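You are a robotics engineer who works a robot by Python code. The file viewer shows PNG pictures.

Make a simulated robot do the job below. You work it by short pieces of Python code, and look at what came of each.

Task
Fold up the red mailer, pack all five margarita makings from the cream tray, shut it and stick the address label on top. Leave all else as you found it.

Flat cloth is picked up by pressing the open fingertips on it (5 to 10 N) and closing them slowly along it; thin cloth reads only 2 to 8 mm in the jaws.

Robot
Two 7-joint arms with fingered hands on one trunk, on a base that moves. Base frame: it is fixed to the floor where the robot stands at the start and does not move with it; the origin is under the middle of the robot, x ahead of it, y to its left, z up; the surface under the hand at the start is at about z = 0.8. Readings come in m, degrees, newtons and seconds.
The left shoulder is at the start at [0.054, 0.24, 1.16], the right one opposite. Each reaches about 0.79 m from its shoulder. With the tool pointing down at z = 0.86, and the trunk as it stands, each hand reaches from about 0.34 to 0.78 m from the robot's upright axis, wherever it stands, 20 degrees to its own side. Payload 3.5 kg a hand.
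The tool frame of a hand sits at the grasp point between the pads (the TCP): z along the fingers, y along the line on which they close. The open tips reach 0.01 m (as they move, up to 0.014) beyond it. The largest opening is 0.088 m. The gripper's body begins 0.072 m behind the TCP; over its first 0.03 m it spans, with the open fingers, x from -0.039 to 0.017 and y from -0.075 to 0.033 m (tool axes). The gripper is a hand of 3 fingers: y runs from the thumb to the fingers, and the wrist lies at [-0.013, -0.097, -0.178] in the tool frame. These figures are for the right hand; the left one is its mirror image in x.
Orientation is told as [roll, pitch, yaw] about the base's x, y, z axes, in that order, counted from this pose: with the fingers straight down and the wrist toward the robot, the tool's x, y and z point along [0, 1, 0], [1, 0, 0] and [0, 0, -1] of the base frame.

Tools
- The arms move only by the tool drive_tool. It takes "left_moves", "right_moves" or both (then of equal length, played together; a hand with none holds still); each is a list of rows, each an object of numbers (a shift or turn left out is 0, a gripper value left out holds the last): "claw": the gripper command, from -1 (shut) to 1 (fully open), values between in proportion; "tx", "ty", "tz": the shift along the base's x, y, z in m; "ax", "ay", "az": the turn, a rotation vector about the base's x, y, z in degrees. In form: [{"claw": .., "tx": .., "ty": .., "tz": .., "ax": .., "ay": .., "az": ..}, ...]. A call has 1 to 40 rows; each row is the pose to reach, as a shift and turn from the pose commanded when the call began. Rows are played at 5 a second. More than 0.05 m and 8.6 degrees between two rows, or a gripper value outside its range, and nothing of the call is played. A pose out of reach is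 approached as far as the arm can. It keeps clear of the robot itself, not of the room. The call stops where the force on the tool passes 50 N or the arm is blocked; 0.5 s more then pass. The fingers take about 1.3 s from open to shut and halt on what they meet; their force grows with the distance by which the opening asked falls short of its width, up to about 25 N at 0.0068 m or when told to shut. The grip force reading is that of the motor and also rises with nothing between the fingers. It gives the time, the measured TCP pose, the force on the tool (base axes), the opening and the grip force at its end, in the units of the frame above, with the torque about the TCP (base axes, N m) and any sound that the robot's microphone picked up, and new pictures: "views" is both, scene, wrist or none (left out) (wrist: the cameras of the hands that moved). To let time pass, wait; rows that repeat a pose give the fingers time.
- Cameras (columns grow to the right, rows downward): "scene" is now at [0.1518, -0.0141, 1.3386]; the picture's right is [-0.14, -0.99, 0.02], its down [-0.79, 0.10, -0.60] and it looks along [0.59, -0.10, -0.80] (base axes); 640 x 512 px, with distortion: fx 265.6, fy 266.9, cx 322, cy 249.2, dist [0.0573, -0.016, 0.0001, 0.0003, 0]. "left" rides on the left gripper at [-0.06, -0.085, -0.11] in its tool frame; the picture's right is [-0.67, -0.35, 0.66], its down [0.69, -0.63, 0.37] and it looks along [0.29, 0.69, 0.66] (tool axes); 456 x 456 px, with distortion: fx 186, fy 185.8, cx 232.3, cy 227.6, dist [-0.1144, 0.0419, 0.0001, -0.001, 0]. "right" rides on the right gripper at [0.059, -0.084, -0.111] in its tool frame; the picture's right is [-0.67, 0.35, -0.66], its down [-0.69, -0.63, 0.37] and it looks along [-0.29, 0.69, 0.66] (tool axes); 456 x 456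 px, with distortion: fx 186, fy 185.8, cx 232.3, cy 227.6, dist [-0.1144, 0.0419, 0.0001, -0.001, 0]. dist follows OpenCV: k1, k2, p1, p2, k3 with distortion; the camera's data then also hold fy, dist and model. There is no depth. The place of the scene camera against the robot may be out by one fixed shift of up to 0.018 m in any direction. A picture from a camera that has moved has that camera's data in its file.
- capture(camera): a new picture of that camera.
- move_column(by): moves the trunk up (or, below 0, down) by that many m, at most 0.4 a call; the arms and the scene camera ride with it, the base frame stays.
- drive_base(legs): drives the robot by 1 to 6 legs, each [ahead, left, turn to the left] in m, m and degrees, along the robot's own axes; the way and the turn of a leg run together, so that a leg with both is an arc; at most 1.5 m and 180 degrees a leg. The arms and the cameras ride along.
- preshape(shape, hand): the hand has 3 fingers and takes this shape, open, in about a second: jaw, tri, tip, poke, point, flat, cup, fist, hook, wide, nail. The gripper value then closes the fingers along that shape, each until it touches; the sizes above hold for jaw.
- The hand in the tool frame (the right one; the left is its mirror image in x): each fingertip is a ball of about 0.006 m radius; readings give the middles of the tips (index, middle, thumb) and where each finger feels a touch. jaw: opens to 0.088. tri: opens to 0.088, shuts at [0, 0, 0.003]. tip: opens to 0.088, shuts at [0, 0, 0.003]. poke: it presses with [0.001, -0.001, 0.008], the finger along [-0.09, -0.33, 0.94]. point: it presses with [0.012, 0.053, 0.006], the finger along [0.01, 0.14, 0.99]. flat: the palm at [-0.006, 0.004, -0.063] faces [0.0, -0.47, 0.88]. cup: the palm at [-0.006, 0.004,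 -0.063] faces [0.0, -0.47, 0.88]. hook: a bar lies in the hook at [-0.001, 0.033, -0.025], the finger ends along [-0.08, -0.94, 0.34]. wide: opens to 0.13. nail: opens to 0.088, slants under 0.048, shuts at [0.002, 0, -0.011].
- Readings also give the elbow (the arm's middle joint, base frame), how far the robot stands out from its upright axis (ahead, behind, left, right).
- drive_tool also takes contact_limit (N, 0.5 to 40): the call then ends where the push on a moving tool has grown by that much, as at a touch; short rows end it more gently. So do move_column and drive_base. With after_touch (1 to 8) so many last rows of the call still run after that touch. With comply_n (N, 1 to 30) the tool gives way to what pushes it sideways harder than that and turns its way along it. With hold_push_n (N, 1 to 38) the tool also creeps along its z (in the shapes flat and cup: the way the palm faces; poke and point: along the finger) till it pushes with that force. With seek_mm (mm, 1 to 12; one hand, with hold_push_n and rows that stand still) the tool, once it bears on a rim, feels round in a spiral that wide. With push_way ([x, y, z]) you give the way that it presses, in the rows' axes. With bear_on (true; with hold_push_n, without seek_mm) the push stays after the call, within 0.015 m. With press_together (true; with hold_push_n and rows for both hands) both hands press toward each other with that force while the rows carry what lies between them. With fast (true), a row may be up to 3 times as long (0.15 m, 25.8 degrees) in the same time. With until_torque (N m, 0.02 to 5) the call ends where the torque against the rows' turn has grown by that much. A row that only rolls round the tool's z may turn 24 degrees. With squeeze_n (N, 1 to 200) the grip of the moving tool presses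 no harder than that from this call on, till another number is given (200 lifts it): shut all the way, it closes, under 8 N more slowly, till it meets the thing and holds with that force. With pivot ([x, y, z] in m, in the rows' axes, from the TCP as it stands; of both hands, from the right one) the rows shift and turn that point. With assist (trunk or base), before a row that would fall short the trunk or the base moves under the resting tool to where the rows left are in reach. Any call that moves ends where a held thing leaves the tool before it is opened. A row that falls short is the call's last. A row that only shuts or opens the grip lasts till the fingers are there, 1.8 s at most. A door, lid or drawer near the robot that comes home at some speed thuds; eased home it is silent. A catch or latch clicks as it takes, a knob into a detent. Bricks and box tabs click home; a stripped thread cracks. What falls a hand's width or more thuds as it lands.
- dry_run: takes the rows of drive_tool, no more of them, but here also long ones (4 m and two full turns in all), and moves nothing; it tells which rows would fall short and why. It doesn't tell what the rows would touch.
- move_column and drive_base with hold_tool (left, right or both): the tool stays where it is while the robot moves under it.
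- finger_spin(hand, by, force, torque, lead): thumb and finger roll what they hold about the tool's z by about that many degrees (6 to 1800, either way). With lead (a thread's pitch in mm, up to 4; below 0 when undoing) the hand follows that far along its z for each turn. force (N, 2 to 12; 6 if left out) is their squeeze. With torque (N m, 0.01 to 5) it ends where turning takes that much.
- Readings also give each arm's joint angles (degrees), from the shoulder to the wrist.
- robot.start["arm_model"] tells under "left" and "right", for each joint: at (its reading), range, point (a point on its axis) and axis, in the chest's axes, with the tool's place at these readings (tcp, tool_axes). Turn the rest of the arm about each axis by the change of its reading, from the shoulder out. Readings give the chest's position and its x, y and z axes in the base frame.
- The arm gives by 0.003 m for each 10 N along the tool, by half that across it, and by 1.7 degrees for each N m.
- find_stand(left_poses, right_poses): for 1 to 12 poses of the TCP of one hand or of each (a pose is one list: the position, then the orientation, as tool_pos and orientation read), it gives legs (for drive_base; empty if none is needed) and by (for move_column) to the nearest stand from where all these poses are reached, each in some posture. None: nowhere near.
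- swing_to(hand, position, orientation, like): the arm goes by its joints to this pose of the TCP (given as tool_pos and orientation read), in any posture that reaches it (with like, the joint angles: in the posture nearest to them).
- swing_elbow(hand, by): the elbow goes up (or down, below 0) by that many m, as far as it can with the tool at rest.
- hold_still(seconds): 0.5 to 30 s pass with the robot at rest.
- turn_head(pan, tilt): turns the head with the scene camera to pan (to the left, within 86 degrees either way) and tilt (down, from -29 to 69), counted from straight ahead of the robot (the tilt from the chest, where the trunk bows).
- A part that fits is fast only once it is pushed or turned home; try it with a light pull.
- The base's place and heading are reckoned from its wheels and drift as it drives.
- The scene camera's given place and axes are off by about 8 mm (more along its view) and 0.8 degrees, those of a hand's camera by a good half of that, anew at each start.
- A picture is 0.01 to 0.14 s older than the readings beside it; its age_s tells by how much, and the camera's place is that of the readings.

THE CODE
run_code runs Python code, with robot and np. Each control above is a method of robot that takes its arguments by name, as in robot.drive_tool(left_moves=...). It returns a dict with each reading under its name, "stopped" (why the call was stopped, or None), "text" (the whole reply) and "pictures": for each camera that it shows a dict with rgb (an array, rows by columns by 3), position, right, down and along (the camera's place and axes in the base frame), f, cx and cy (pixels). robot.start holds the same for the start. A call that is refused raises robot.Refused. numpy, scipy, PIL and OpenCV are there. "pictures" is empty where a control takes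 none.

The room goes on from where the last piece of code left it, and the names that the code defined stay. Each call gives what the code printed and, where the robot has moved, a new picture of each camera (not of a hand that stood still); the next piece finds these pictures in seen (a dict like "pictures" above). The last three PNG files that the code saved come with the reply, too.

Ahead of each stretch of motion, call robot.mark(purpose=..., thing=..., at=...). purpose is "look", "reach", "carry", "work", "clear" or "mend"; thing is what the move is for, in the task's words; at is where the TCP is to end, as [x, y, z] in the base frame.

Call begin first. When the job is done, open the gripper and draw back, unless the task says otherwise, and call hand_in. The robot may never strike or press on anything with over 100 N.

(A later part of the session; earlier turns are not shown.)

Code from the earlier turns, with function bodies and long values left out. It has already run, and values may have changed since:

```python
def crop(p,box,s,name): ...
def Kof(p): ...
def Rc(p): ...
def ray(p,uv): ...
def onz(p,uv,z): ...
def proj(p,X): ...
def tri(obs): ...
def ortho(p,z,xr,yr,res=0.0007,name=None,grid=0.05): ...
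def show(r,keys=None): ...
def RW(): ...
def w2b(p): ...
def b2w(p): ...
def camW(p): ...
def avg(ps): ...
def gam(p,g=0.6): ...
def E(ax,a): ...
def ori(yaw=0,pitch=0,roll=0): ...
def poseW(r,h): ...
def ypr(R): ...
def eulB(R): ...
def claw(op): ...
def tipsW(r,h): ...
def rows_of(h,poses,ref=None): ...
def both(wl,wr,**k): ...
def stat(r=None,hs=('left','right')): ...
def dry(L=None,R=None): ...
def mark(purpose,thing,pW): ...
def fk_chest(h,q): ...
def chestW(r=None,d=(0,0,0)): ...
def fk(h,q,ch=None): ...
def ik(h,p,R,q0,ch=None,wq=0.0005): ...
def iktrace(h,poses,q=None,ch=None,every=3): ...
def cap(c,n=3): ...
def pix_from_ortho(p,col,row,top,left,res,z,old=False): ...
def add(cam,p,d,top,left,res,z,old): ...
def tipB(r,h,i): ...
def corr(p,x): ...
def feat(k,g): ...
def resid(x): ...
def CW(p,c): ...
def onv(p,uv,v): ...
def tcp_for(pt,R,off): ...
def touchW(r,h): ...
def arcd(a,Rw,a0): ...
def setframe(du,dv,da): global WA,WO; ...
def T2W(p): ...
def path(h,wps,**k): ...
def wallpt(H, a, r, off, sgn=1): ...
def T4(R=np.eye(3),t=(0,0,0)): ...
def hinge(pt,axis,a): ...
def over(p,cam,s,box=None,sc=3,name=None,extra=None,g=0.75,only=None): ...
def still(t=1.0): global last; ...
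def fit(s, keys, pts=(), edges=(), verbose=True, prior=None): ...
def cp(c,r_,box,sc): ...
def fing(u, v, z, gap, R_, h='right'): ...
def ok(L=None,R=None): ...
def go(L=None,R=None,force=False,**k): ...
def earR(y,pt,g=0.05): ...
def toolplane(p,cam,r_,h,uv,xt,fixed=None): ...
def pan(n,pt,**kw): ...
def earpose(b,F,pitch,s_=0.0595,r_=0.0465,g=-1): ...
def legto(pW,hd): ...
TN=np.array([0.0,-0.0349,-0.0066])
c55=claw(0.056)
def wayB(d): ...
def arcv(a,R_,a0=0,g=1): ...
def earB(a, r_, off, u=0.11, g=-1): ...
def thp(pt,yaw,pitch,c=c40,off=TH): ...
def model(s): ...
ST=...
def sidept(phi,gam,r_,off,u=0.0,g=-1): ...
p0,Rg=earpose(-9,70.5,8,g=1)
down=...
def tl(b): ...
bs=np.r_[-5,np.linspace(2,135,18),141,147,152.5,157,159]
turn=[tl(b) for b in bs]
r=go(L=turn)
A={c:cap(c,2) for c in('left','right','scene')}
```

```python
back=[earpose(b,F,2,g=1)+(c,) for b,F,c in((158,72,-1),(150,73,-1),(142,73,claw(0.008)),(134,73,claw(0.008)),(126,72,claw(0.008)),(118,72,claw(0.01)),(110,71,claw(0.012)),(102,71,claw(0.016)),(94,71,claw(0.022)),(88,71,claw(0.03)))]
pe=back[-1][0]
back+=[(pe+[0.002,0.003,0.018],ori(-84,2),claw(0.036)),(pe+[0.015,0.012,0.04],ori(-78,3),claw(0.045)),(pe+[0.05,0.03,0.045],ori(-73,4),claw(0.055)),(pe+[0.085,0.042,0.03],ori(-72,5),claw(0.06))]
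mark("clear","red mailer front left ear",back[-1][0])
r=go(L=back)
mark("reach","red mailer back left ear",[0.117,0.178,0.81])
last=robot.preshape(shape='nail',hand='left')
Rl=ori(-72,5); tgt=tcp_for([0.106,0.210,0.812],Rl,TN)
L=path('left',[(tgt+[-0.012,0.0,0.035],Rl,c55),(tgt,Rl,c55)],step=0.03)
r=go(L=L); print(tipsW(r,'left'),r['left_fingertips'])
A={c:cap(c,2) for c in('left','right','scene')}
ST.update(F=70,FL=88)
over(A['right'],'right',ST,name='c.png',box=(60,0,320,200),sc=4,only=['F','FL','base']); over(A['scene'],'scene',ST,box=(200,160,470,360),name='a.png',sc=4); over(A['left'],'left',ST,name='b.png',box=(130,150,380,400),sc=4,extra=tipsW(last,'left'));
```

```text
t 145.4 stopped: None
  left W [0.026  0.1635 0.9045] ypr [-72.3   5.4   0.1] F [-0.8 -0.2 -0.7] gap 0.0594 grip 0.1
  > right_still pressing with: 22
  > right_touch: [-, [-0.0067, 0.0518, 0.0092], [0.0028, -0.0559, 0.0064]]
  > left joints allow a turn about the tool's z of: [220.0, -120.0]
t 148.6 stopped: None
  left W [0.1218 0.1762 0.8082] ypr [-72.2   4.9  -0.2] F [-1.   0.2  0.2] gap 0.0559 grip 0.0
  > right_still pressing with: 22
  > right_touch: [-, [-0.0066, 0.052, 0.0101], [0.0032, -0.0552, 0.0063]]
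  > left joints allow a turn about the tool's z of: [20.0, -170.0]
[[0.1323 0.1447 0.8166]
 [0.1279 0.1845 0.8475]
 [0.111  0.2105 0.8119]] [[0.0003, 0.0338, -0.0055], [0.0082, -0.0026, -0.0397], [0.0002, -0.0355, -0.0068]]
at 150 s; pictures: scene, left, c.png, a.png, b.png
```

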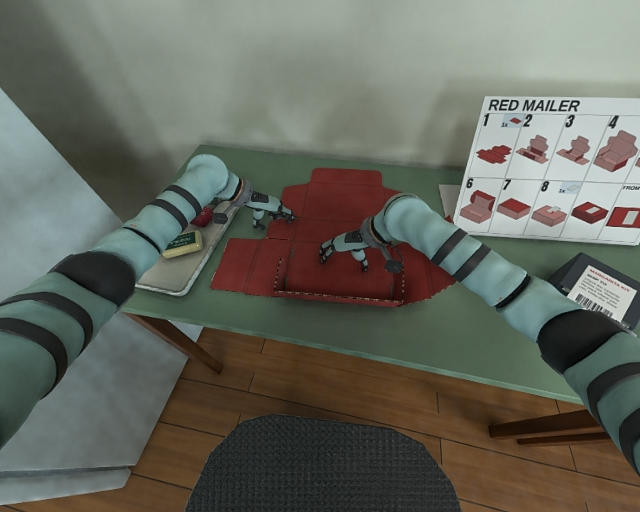

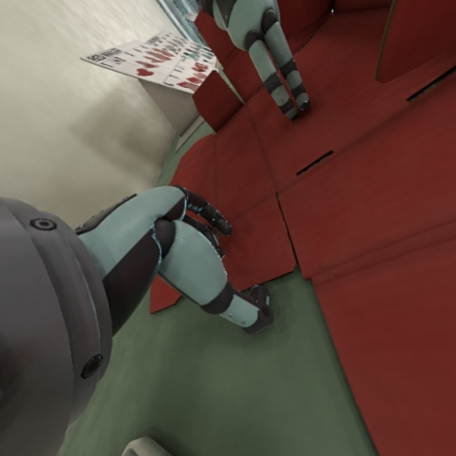

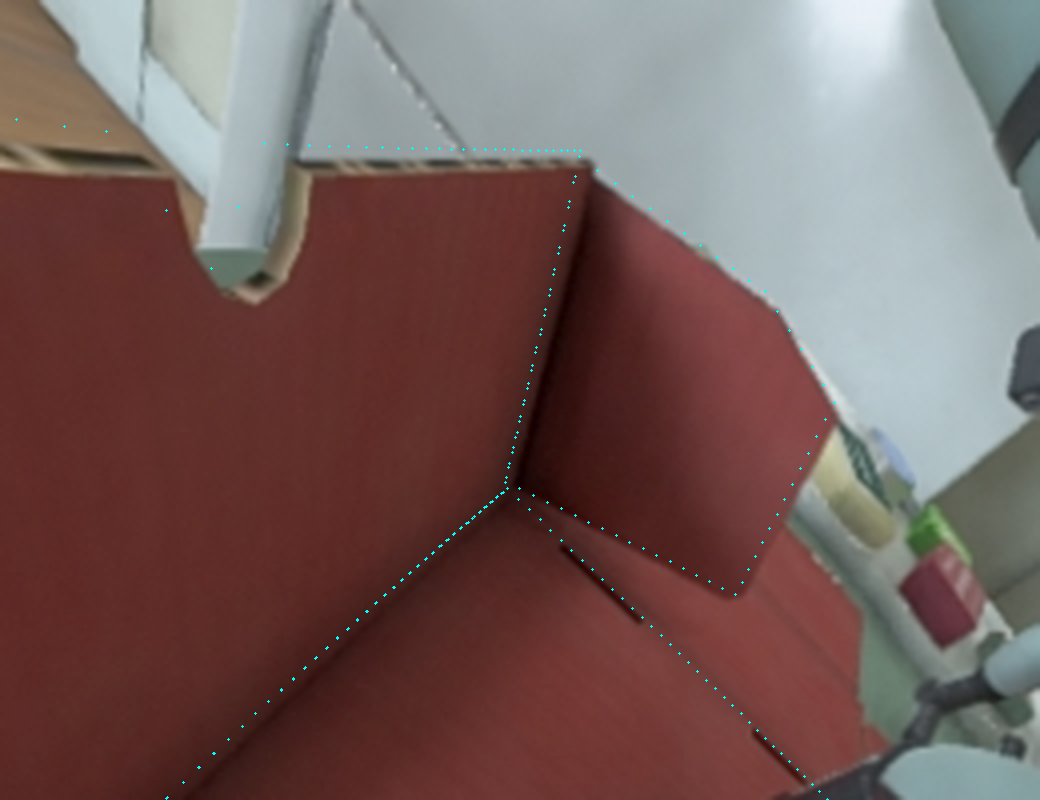

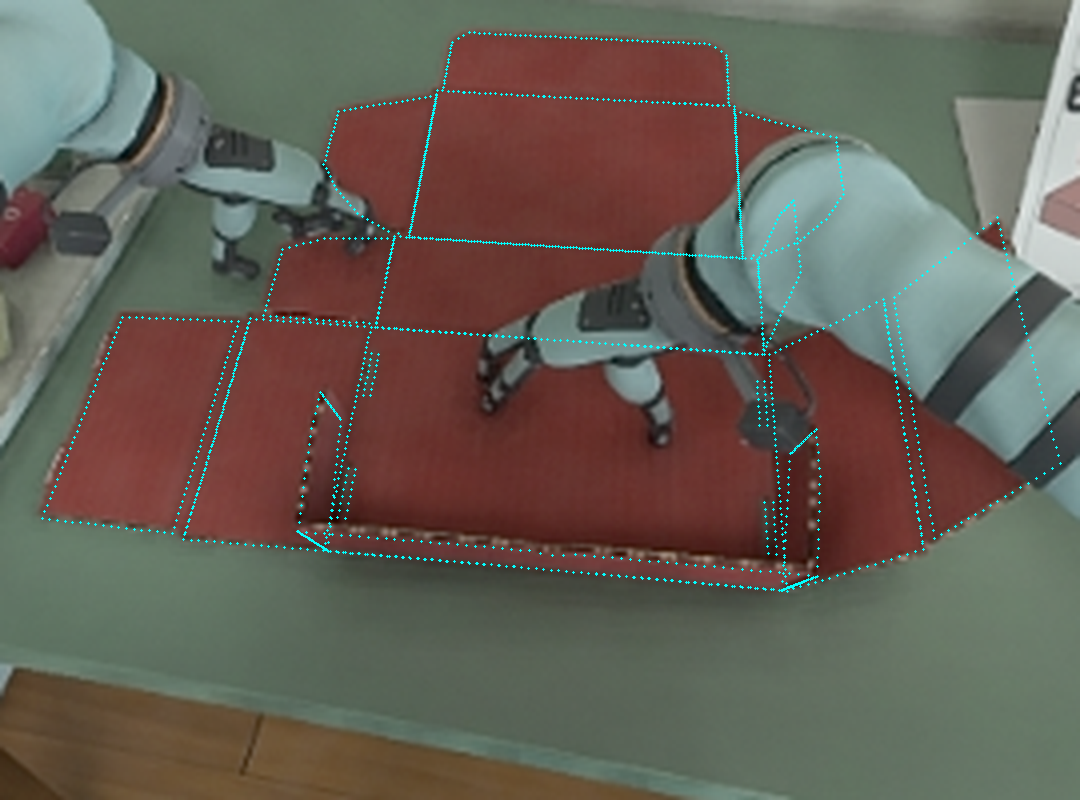

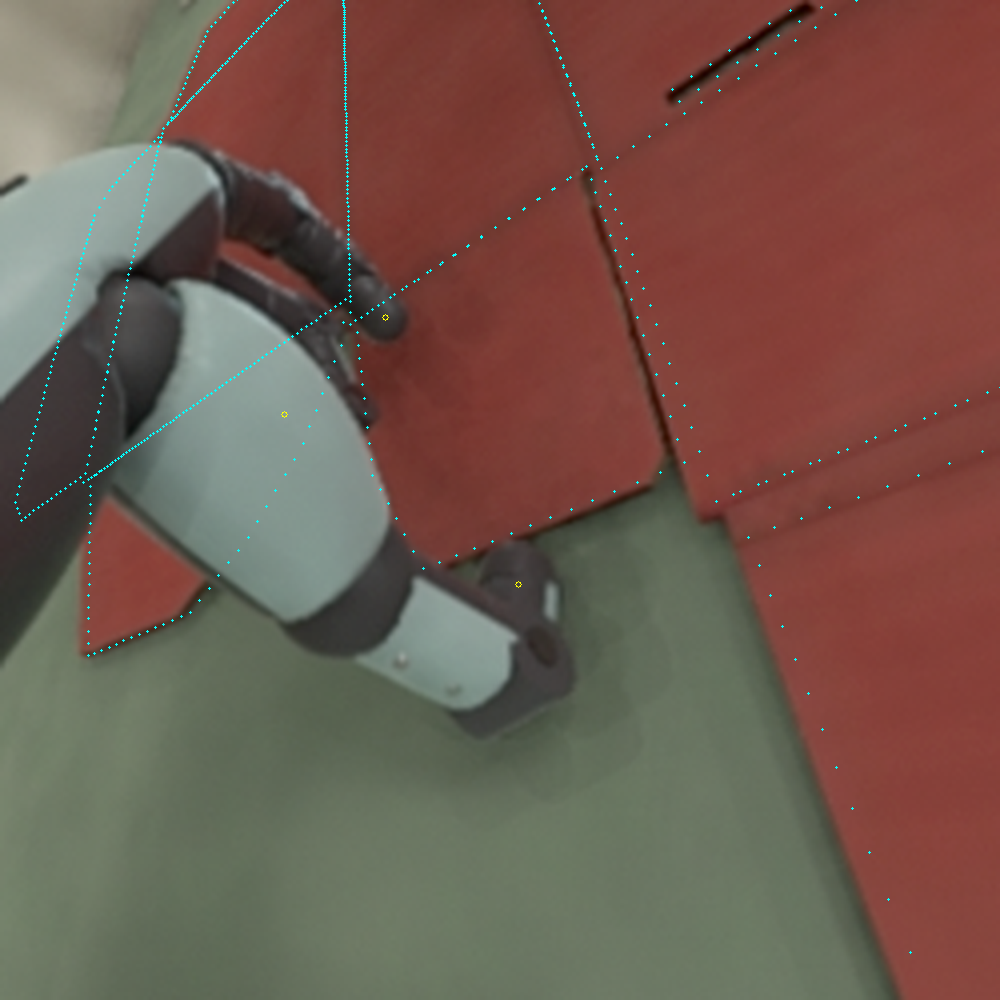

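```python
ST.update(F=72)
p,Rl=poseW(last,'left')
mark("work","red mailer back left ear",p+[0,-0.0125,-0.0045])
r=go(L=[(p+[-0.001,-0.001,-0.0035],Rl),(p+[-0.002,-0.004,-0.0045],Rl),(p+[-0.002,-0.008,-0.0045],Rl),(p+[-0.002,-0.011,-0.0045],Rl),(p+[-0.002,-0.013,-0.0045],Rl)],hold_push_n=2.5,push_way=[0,0,-1])
print(tipsW(r,'left'),touchW(r,'left'))
F=np.array(r['left_ft_force'])@RW()
if F[1]>2.5:
    p,Rl=poseW(last,'left'); dz=min(0.004,max(0.001,0.00065*F[2])); e=max(0,(5-F[1])*0.0006)
    ws=[(p+[0,-e,0],Rl),(p+[0,-e,dz*0.55],Rl)]+[(p+[0,-e,dz]+arcv(a,0.074,g=-1),Rl) for a in(2,5,9,14,20)]
    mark("work","red mailer back left ear",ws[-1][0])
    r=go(L=ws,hold_push_n=5,push_way=wayB([0,-1,0])); print(tipsW(r,'left'),touchW(r,'left'))
```

```text
t 152.1 stopped: None
  left W [0.1207 0.165  0.8046] ypr [-72.1   4.5  -0.1] F [-1.1  6.1  5.2] gap 0.0562 grip 0.0
  > left_touch: [-, -, [0.001, -0.0335, -0.0009]]
  > right_still pressing with: 22
  > right_touch: [-, [-0.0065, 0.0516, 0.0086], [0.003, -0.0559, 0.0061]]
  > left joints allow a turn about the tool's z of: [20.0, -170.0]
[[0.1312 0.1334 0.8127]
 [0.1268 0.173  0.844 ]
 [0.1094 0.1996 0.8078]] [None, None, array([0.1113, 0.1971, 0.8029])]
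t 154.3 stopped: None
  left W [0.1187 0.1628 0.8321] ypr [-72.1   4.8  -0.1] F [ 1.   2.7 -0.2] gap 0.0559 grip 0.1
  > left_touch: [-, -, [-0.005, -0.0325, 0.0005]]
  > right_still pressing with: 22
  > right_touch: [-, [-0.0076, 0.052, 0.0089], [0.0042, -0.0564, 0.0068]]
  > left joints allow a turn about the tool's z of: [30.0, -180.0]
[[0.1293 0.1313 0.8404]
 [0.1248 0.171  0.8714]
 [0.1081 0.1953 0.8365]] [None, None, array([0.104 , 0.192 , 0.8289])]
at 154 s; pictures: scene, left
```

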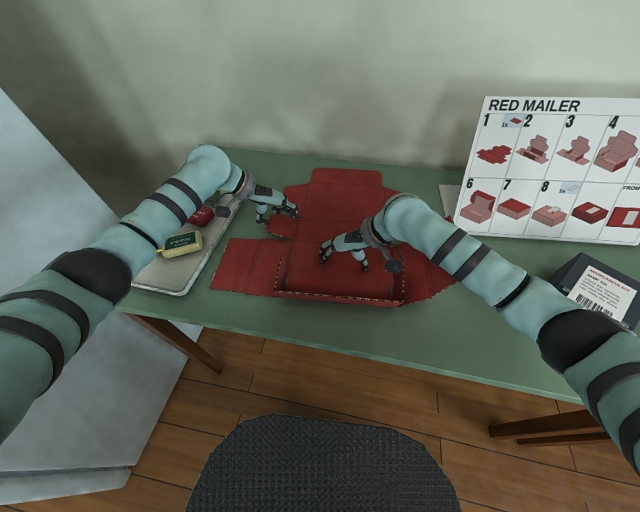

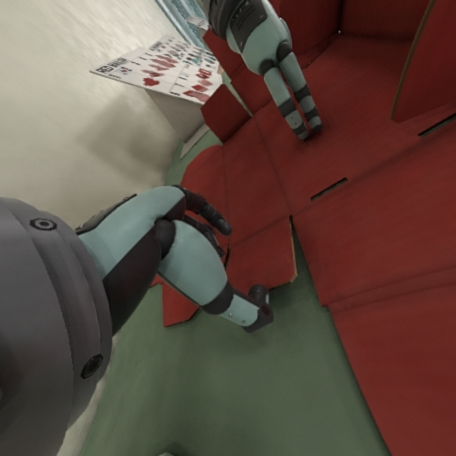

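```python
import inspect
ps=cap('scene'); pl=cap('left')
S2=dict(ST); S2['BL']=21
over(ps,'scene',S2,box=(60,100,560,460),sc=2,name='a.png')
over(pl,'left',S2,sc=2,name='b.png')
stat(); print(tipsW(last,'left')); print(touchW(last,'left'))
```

```text
t 154.3 stopped: None
  left W [0.1187 0.1628 0.8321] ypr [-72.1   4.8  -0.1] F [ 1.   2.7 -0.2] gap 0.0559 grip 0.1
  right W [ 0.0161 -0.008   0.8102] ypr [79.9  1.8 -0.4] F [-1.3 -2.9 20.9] gap 0.0784 grip 0.1
  > left_touch: [-, -, [-0.005, -0.0325, 0.0005]]
  > right_still pressing with: 22
  > right_touch: [-, [-0.0076, 0.052, 0.0089], [0.0042, -0.0564, 0.0068]]
  > left joints allow a turn about the tool's z of: [30.0, -180.0]
[[0.1293 0.1313 0.8404]
 [0.1248 0.171  0.8714]
 [0.1081 0.1953 0.8365]]
[None, None, array([0.104 , 0.192 , 0.8289])]
at 158 s; pictures: a.png, b.png
```

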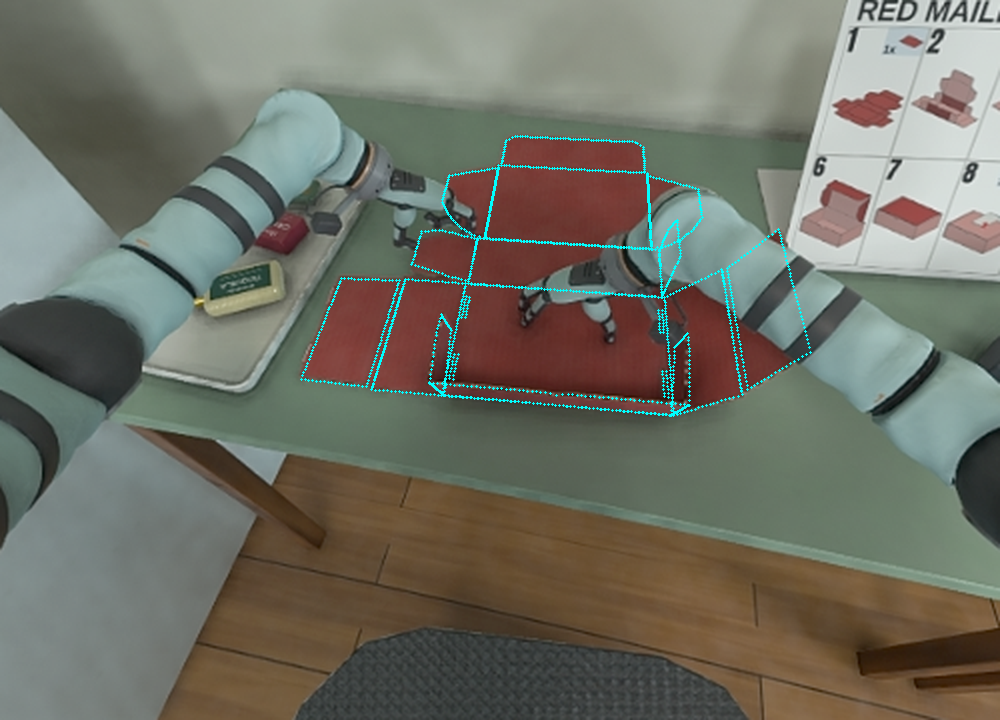

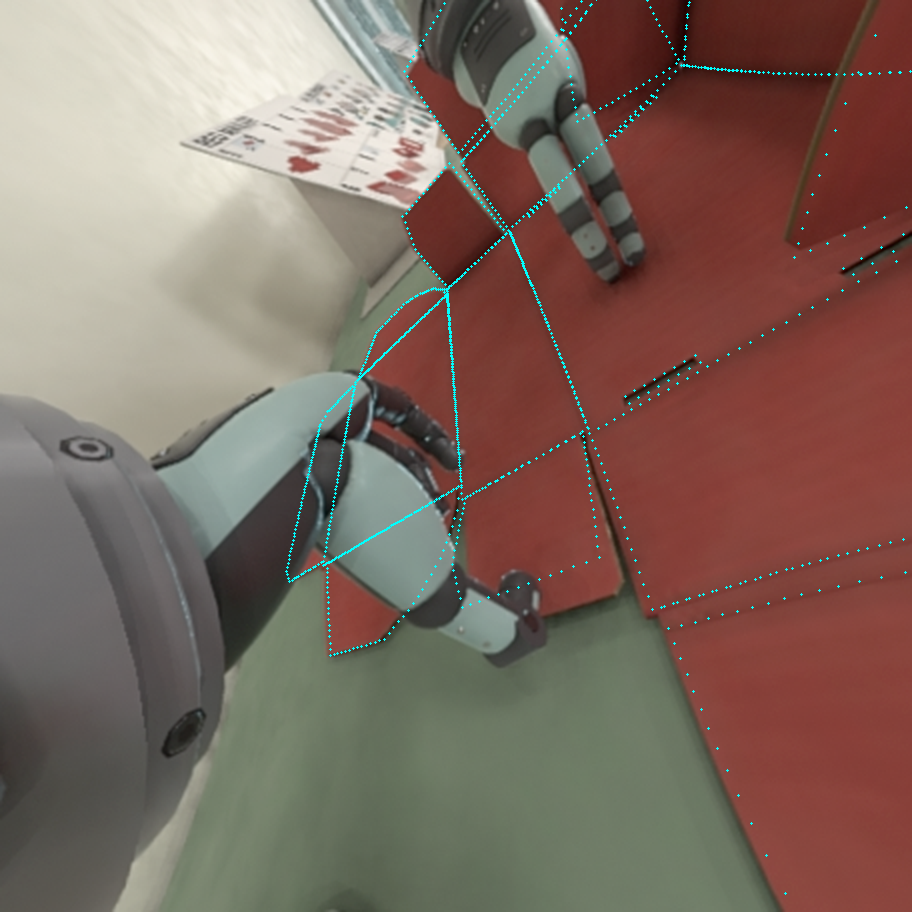

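```python
crop(gam(pl),(200,230,360,360),6,'a.png')
for a in (0,5,10,15,21,25):
    S2=dict(ST); S2['BL']=a; M=model(S2)
    print(a, proj(CW(pl,'left'),M['BL'][1]), proj(CW(ps,'scene'),M['BL'][1]), proj(CW(ps,'scene'),M['BL'][2]))
over(ps,'scene',S2,box=(230,190,330,260),sc=9,name='b.png')
```

```text
0 [[317.6934 293.9821]] [[265.4663 238.4834]] [[270.2624 221.9318]]
5 [[313.9946 291.8203]] [[265.1114 236.898 ]] [[269.9574 220.3014]]
10 [[309.8096 288.6949]] [[264.9708 235.3159]] [[269.857  218.6734]]
15 [[305.1592 284.5632]] [[265.0507 233.7493]] [[269.9664 217.0607]]
21 [[299.0191 278.2533]] [[265.4435 231.9083]] [[270.3799 215.1642]]
25 [[294.6333 273.2396]] [[265.8875 230.7151]] [[270.8281 213.9341]]
at 158 s; pictures: a.png, b.png
```

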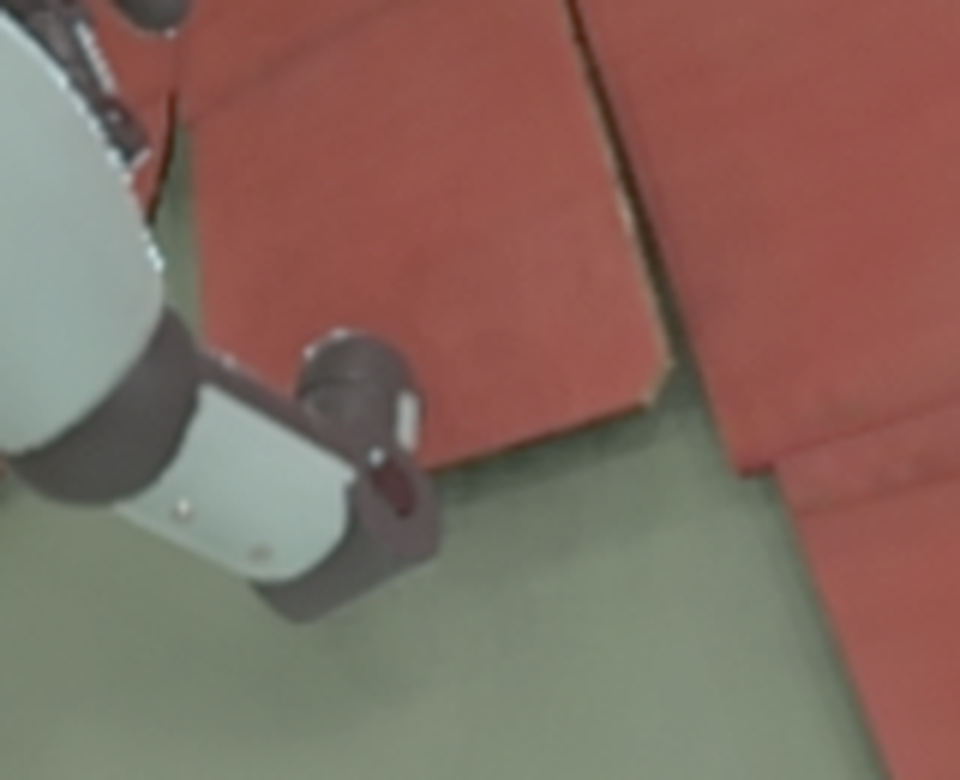

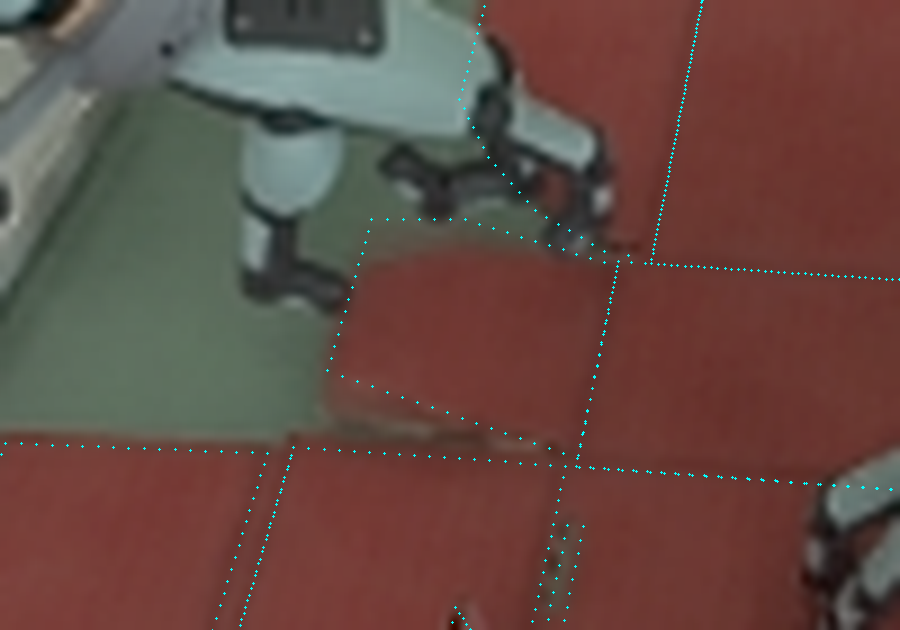

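```python
still(0.5); stat(); print(touchW(last,'left'))
S2=dict(ST); S2['BL']=10
S2=fit(S2,['BL'],edges=[(pl,'left','BL',1,2,(200+500/6,230+448/6)),(pl,'left','BL',1,2,(200+620/6,230+410/6))])
over(pl,'left',S2,box=(200,200,360,360),sc=6,name='a.png',extra=[[0.104,0.192,0.8289],[0.1081,0.1953,0.8365]])
```

```text
t 160.1 {'left': array([ 0.27, -0.06, -0.64]), 'right': array([-0.21, -3.52, 22.41])} torque R [-0.099 -0.034  0.12 ]
t 160.1 stopped: None
  left W [0.1201 0.163  0.8309] ypr [-72.1   4.8  -0.2] F [-0.1  0.3 -0.6] gap 0.056 grip 0.1
  right W [ 0.0164 -0.0085  0.8105] ypr [80.1  2.  -0.4] F [-0.2 -4.  22.5] gap 0.0787 grip 0.0
  > left_mean force: [0.27, -0.07, -0.64]
  > right_mean force: [-0.36, -3.51, 22.41]
  > right_still pressing with: 22
  > right_touch: [-, [-0.0073, 0.0525, 0.0105], [0.0033, -0.0548, 0.0057]]
None
{'BL': 0.3999} res [-0.  0.]
at 160 s; pictures: scene, a.png
```

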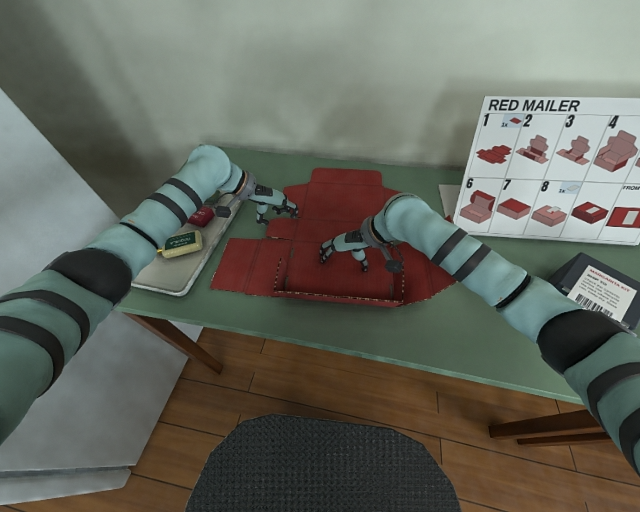

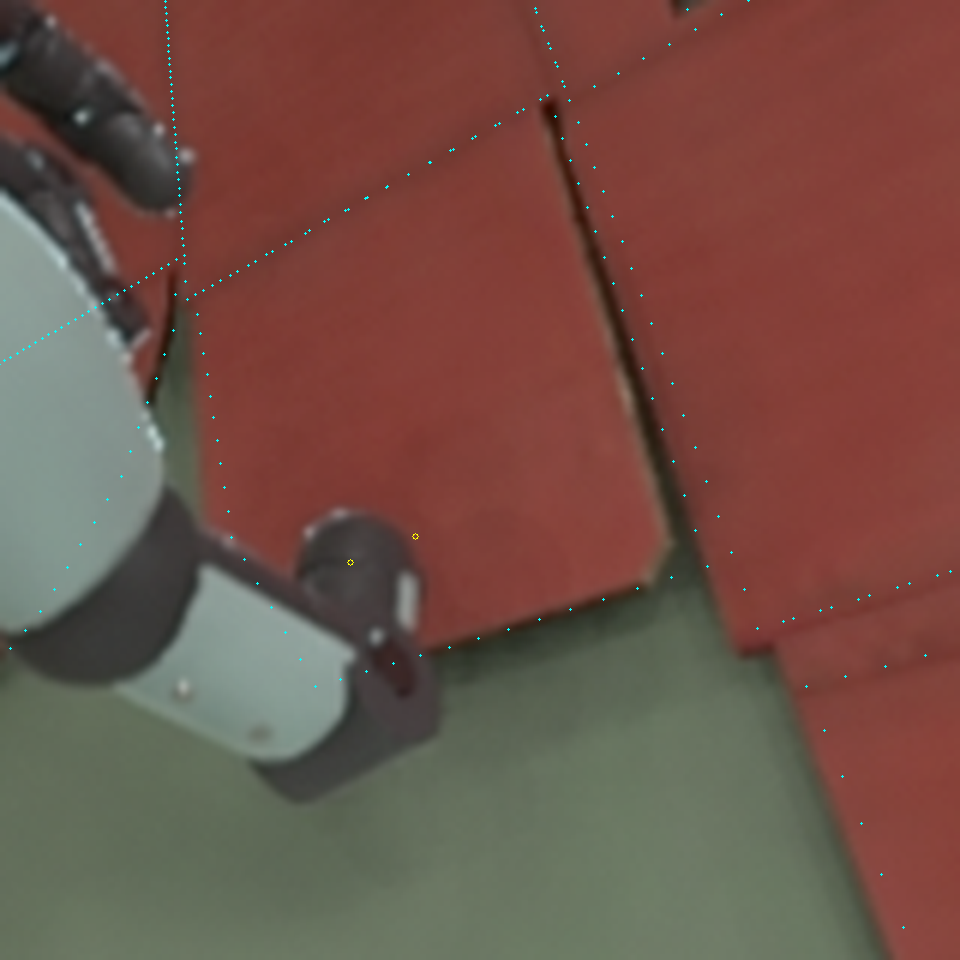

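```python
ps=cap('scene',5); pl=cap('left',5)
S2=dict(ST); S2['BL']=8
over(pl,'left',S2,box=(200,200,360,360),sc=6,name='a.png',extra=[tipsW(last,'left')[2]])
over(ps,'scene',S2,box=(230,190,330,260),sc=9,name='b.png',extra=[tipsW(last,'left')[2]])
crop(gam(ps,0.6),(250,205,310,250),16,'c.png')
```

```text
at 164 s; pictures: a.png, b.png, c.png
```

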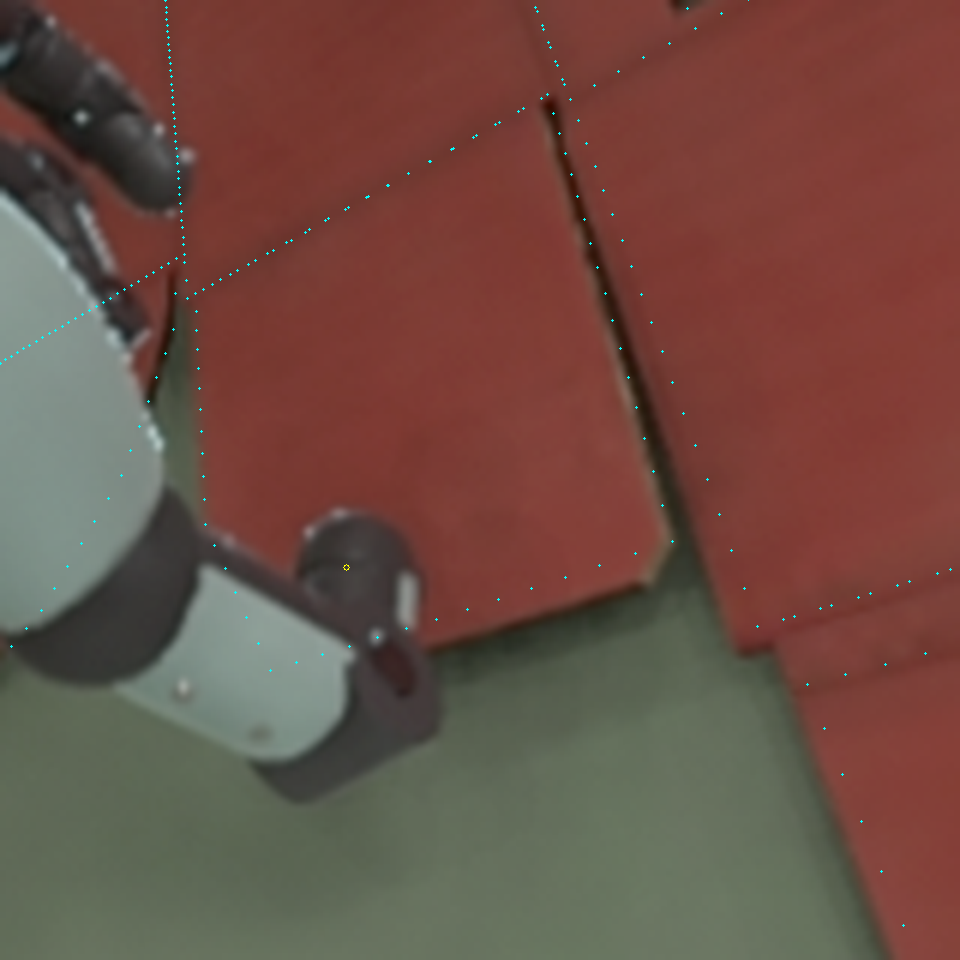

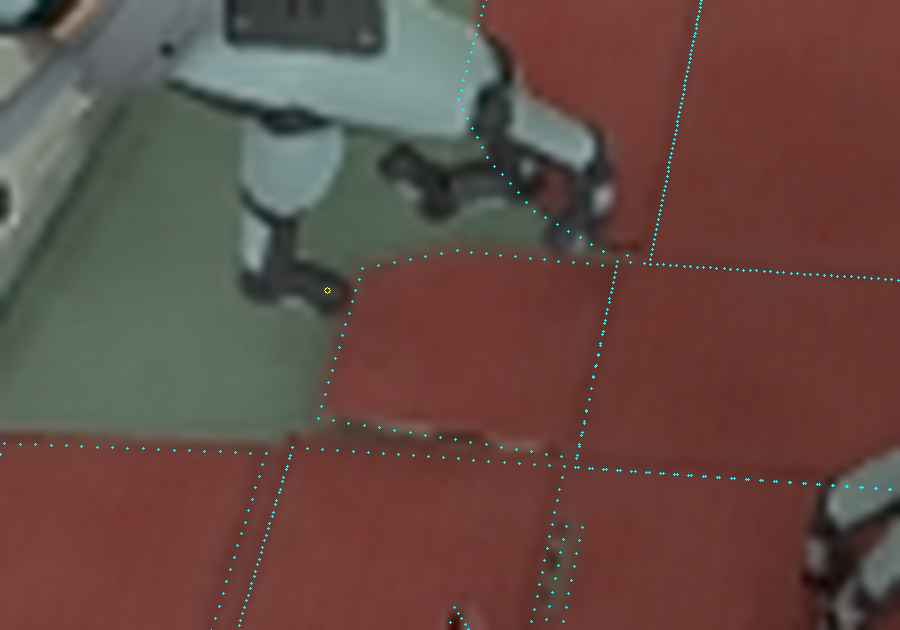

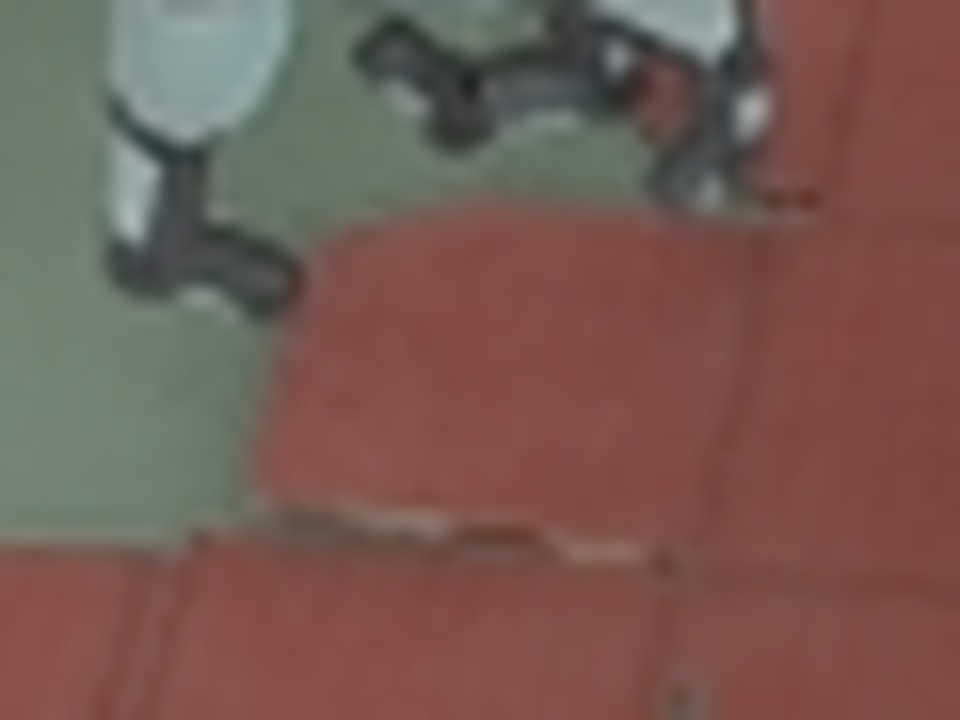

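```python
def tn(pt,yaw=-72,pitch=7): 
    R_=ori(yaw,pitch); return (tcp_for(pt,R_,TN),R_,None)
w=[tn((0.108,0.207,0.833)),tn((0.108,0.215,0.822)),tn((0.108,0.214,0.812))]
mark('mend','back-left ear of the mailer',w[-1][0])
go(L=path('left',w,step=0.012))
print(tipsW(last,'left'))
p,R_=poseW(last,'left')
rows=[(p+np.array([0,-0.0125*f,0]),R_) for f in (0,0.15,0.35,0.55,0.75,0.9,1,1)]
mark('mend','back-left ear of the mailer',rows[-1][0])
go(L=rows,hold_push_n=2.5,push_way=[0,0,-1])
print(tipsW(last,'left'),touchW(last,'left'))
```

```text
t 165.9 stopped: None
  left W [0.1191 0.1791 0.8095] ypr [-72.1   7.3  -0. ] F [ 0.  -0.6  0.9] gap 0.056 grip 0.1
  > right_still pressing with: 22
  > right_touch: [-, [-0.0068, 0.0516, 0.0099], [0.0023, -0.0549, 0.0052]]
  > left joints allow a turn about the tool's z of: [20.0, -180.0]
[[0.1294 0.148  0.8193]
 [0.1245 0.1889 0.8485]
 [0.1084 0.2118 0.8124]]
t 168.0 stopped: None
  left W [0.1185 0.1681 0.805 ] ypr [-72.2   7.1  -0. ] F [-1.5  3.7  3.1] gap 0.0561 grip 0.0
  > left_touch: [-, -, [0.0006, -0.0325, -0.0024]]
  > right_still pressing with: 22
  > right_touch: [-, [-0.0068, 0.0519, 0.0096], [0.0027, -0.0554, 0.0067]]
  > left joints allow a turn about the tool's z of: [20.0, -170.0]
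[[0.1289 0.1369 0.8146]
 [0.124  0.1777 0.8441]
 [0.107  0.2019 0.8075]] [None, None, array([0.1091, 0.1993, 0.8034])]
at 168 s; pictures: scene, left
```

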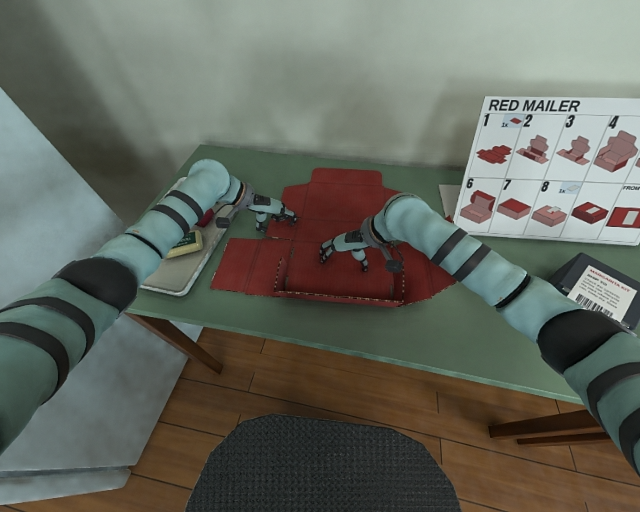

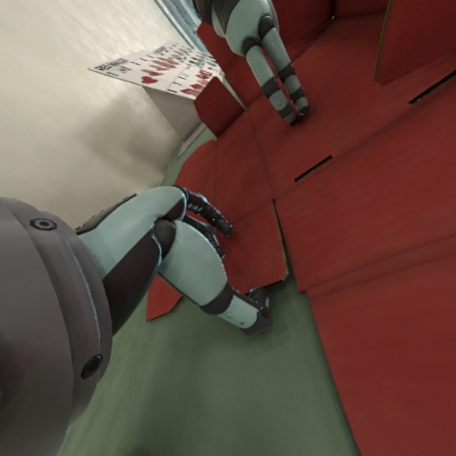

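```python
ps=cap('scene',4); pl=cap('left',4)
S2=dict(ST); S2['BL']=5
over(pl,'left',S2,box=(220,230,340,350),sc=8,name='a.png',extra=[tipsW(last,'left')[2]])
crop(gam(ps,0.6),(245,205,305,250),16,'c.png')
```

```text
at 172 s; pictures: a.png, c.png
```

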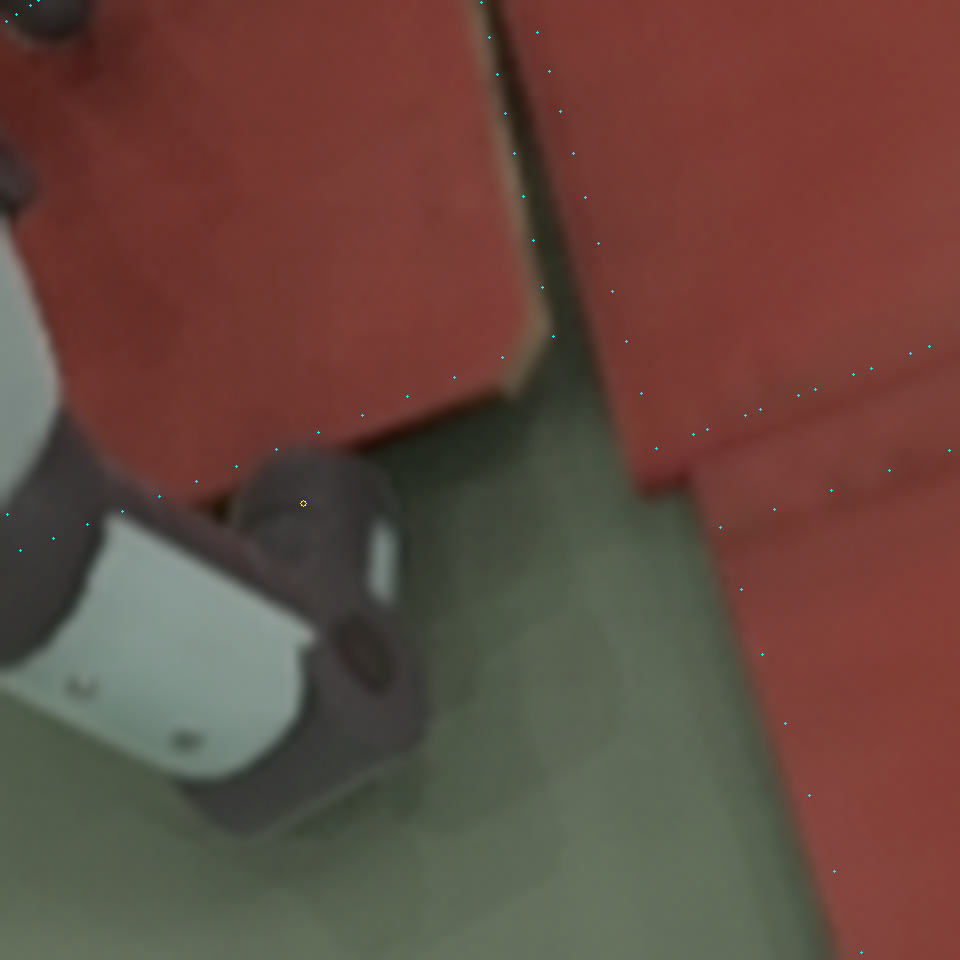

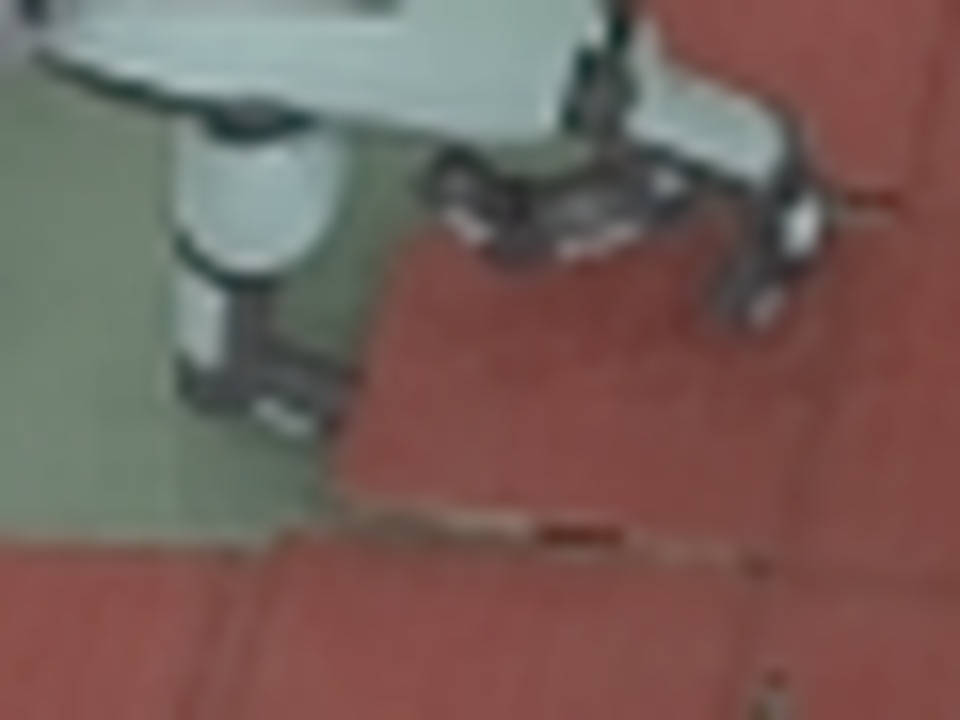

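```python
p,R_=poseW(last,'left')
A=[5.5,6.5,8,11,15,20,25,31,37,43,49,55,60,64,67]
rows=[(p+arcv(a,0.079,4.3,-1)+np.array([0,-0.0008,0]),R_) for a in A]
print(rows[-1][0]-p)
mark('work','back-left ear of the mailer',rows[-1][0])
go(L=rows,hold_push_n=5,push_way=wayB([0,-np.cos(np.radians(28)),-np.sin(np.radians(28))]))
t=tipsW(last,'left')[2]; print(t,touchW(last,'left'), np.hypot(t[1]-0.123,t[2]-0.8015),np.degrees(np.arctan2(t[2]-0.8015,t[1]-0.123)))
```

```text
[ 0.     -0.0487  0.0668]
t 175.8 stopped: None
  left W [0.1194 0.1122 0.8672] ypr [-72.1   7.3  -0.1] F [-0.7  1.7 -0.4] gap 0.0561 grip 0.0
  > left_touch: [-, -, [-0.0031, -0.0292, -0.0074]]
  > right_still pressing with: 22
  > right_touch: [-, [-0.0059, 0.0532, 0.0096], [0.0033, -0.0549, 0.0064]]
  > left joints allow a turn about the tool's z of: [30.0, -180.0]
[0.1078 0.1457 0.87  ] [None, None, array([0.1073, 0.1397, 0.8708])] 0.07218233986782055 71.67077223179537
at 176 s; pictures: scene, left
```

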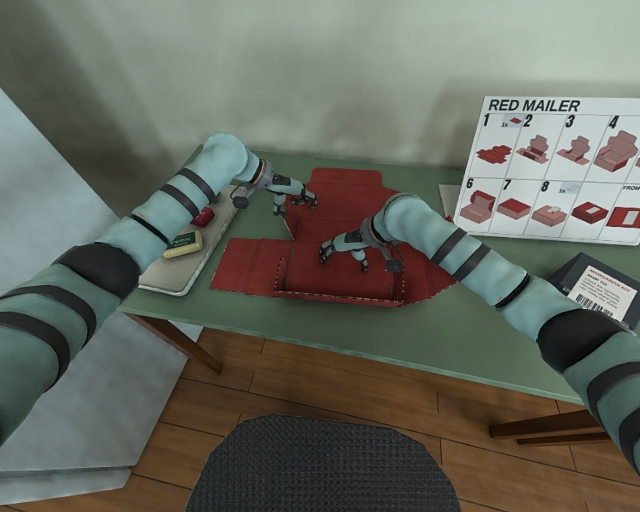

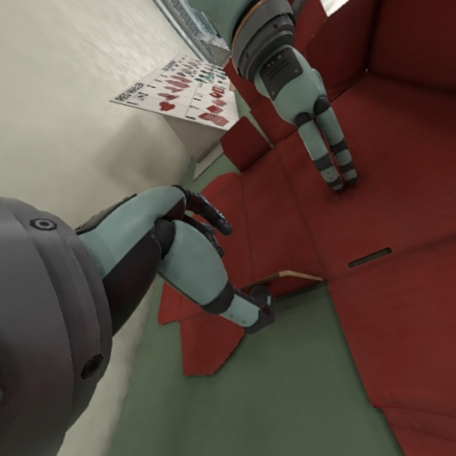

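```python
ps=cap('scene',4)
ortho(CW(ps,'scene'),0.803,(-0.2,0.3),(0.1,0.6),0.0005,'a.png',0.05)
crop(gam(ps,0.7),(120,170,300,310),6,'b.png')
```

```text
at 179 s; pictures: a.png, b.png
```

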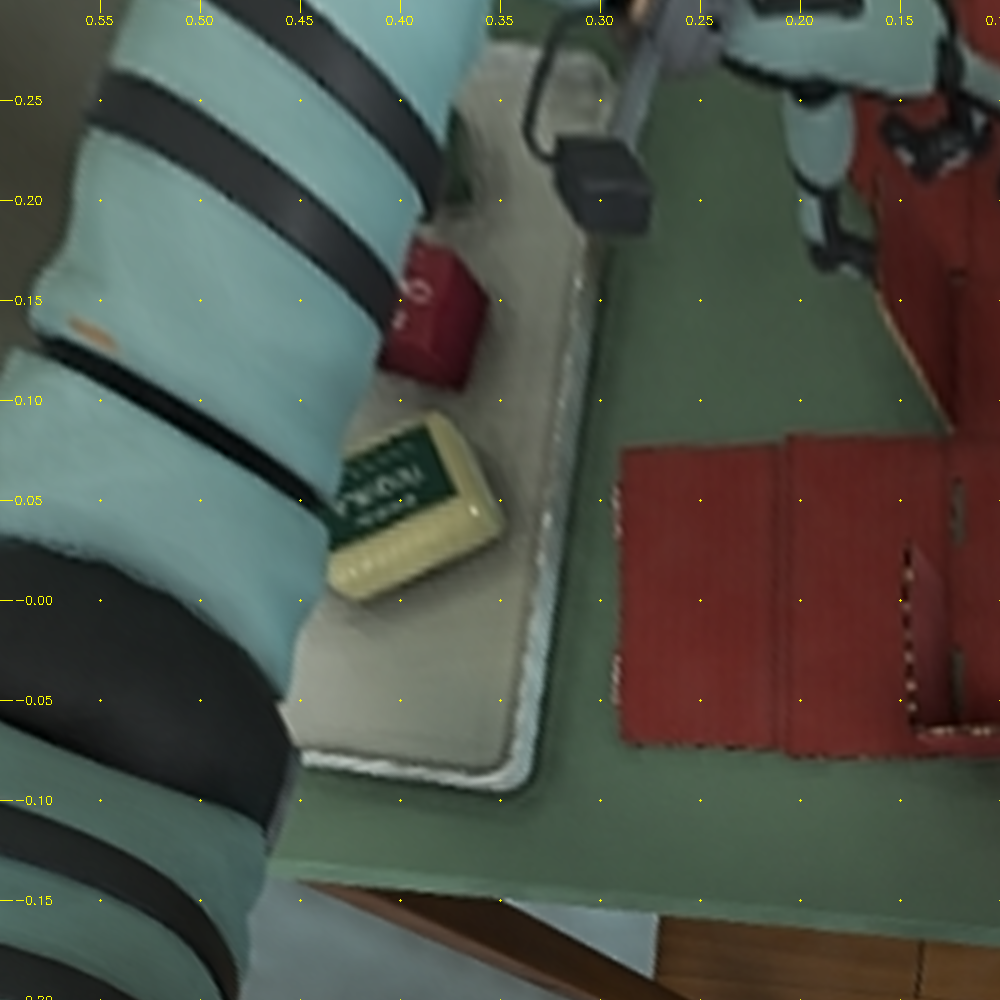

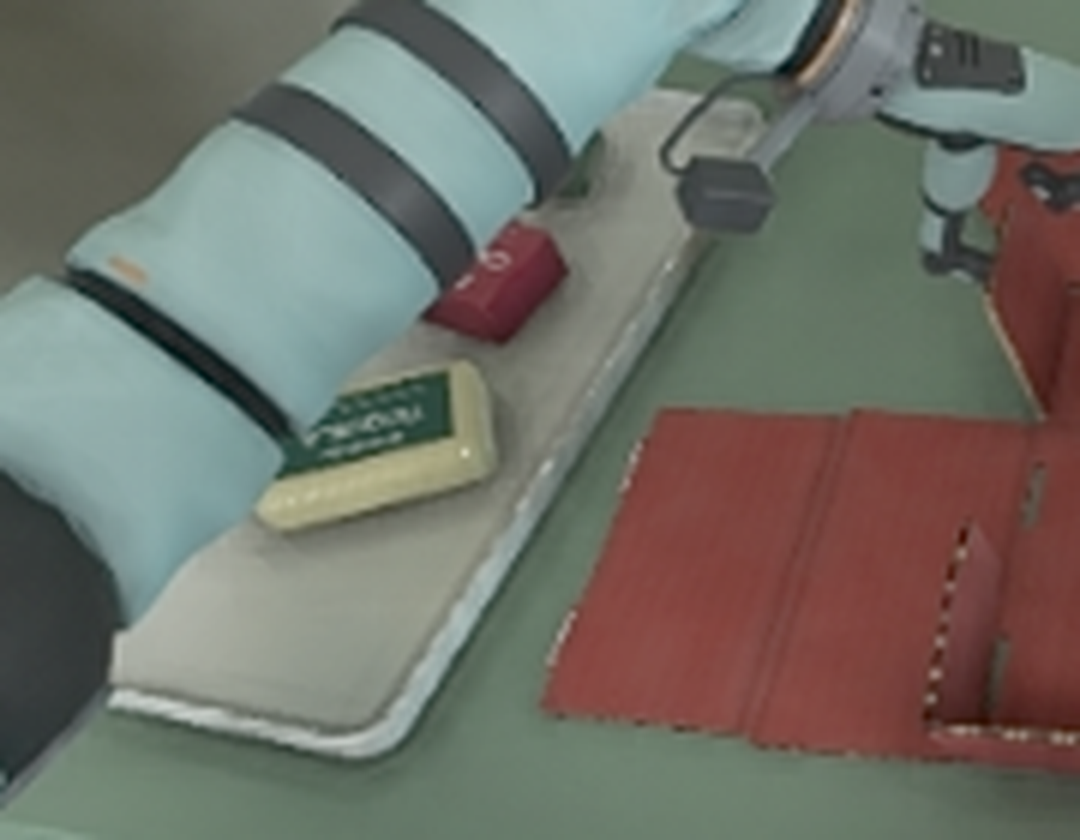

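```python
cfg=[(84,.069,7),(95,.066,7),(106,.064,6),(117,.064,6),(128,.064,5),(138,.064,5),(147,.064,4),(153,.064,4),(157,.064,4)]
rows=[tn(earB(a,r_,0.0085,0.109,1),-72,pt) for a,r_,pt in cfg]
rows+= [rows[-1]]*4
mark('work','back-left ear of the mailer',rows[-1][0])
go(L=rows)
print(tipsW(last,'left')[2],touchW(last,'left'))
```

```text
t 181.8 stopped: None
  left W [0.1186 0.0342 0.8299] ypr [-72.    3.9   0.2] F [-0.4 -0.1  0. ] gap 0.0561 grip 0.0
  > left_mean force: [0.3, 0.27, 0.43]
  > left_touch: [-, -, [-0.0053, -0.034, 0.0002]]
  > right_mean force: [0.72, -2.27, 21.6]
  > right_still pressing with: 22
  > right_touch: [-, [-0.0077, 0.0526, 0.0098], [0.0037, -0.0555, 0.0061]]
  > left joints allow a turn about the tool's z of: [20.0, -140.0]
[0.107  0.0674 0.8348] [None, None, array([0.1031, 0.0648, 0.8274])]
at 182 s; pictures: scene, left
```

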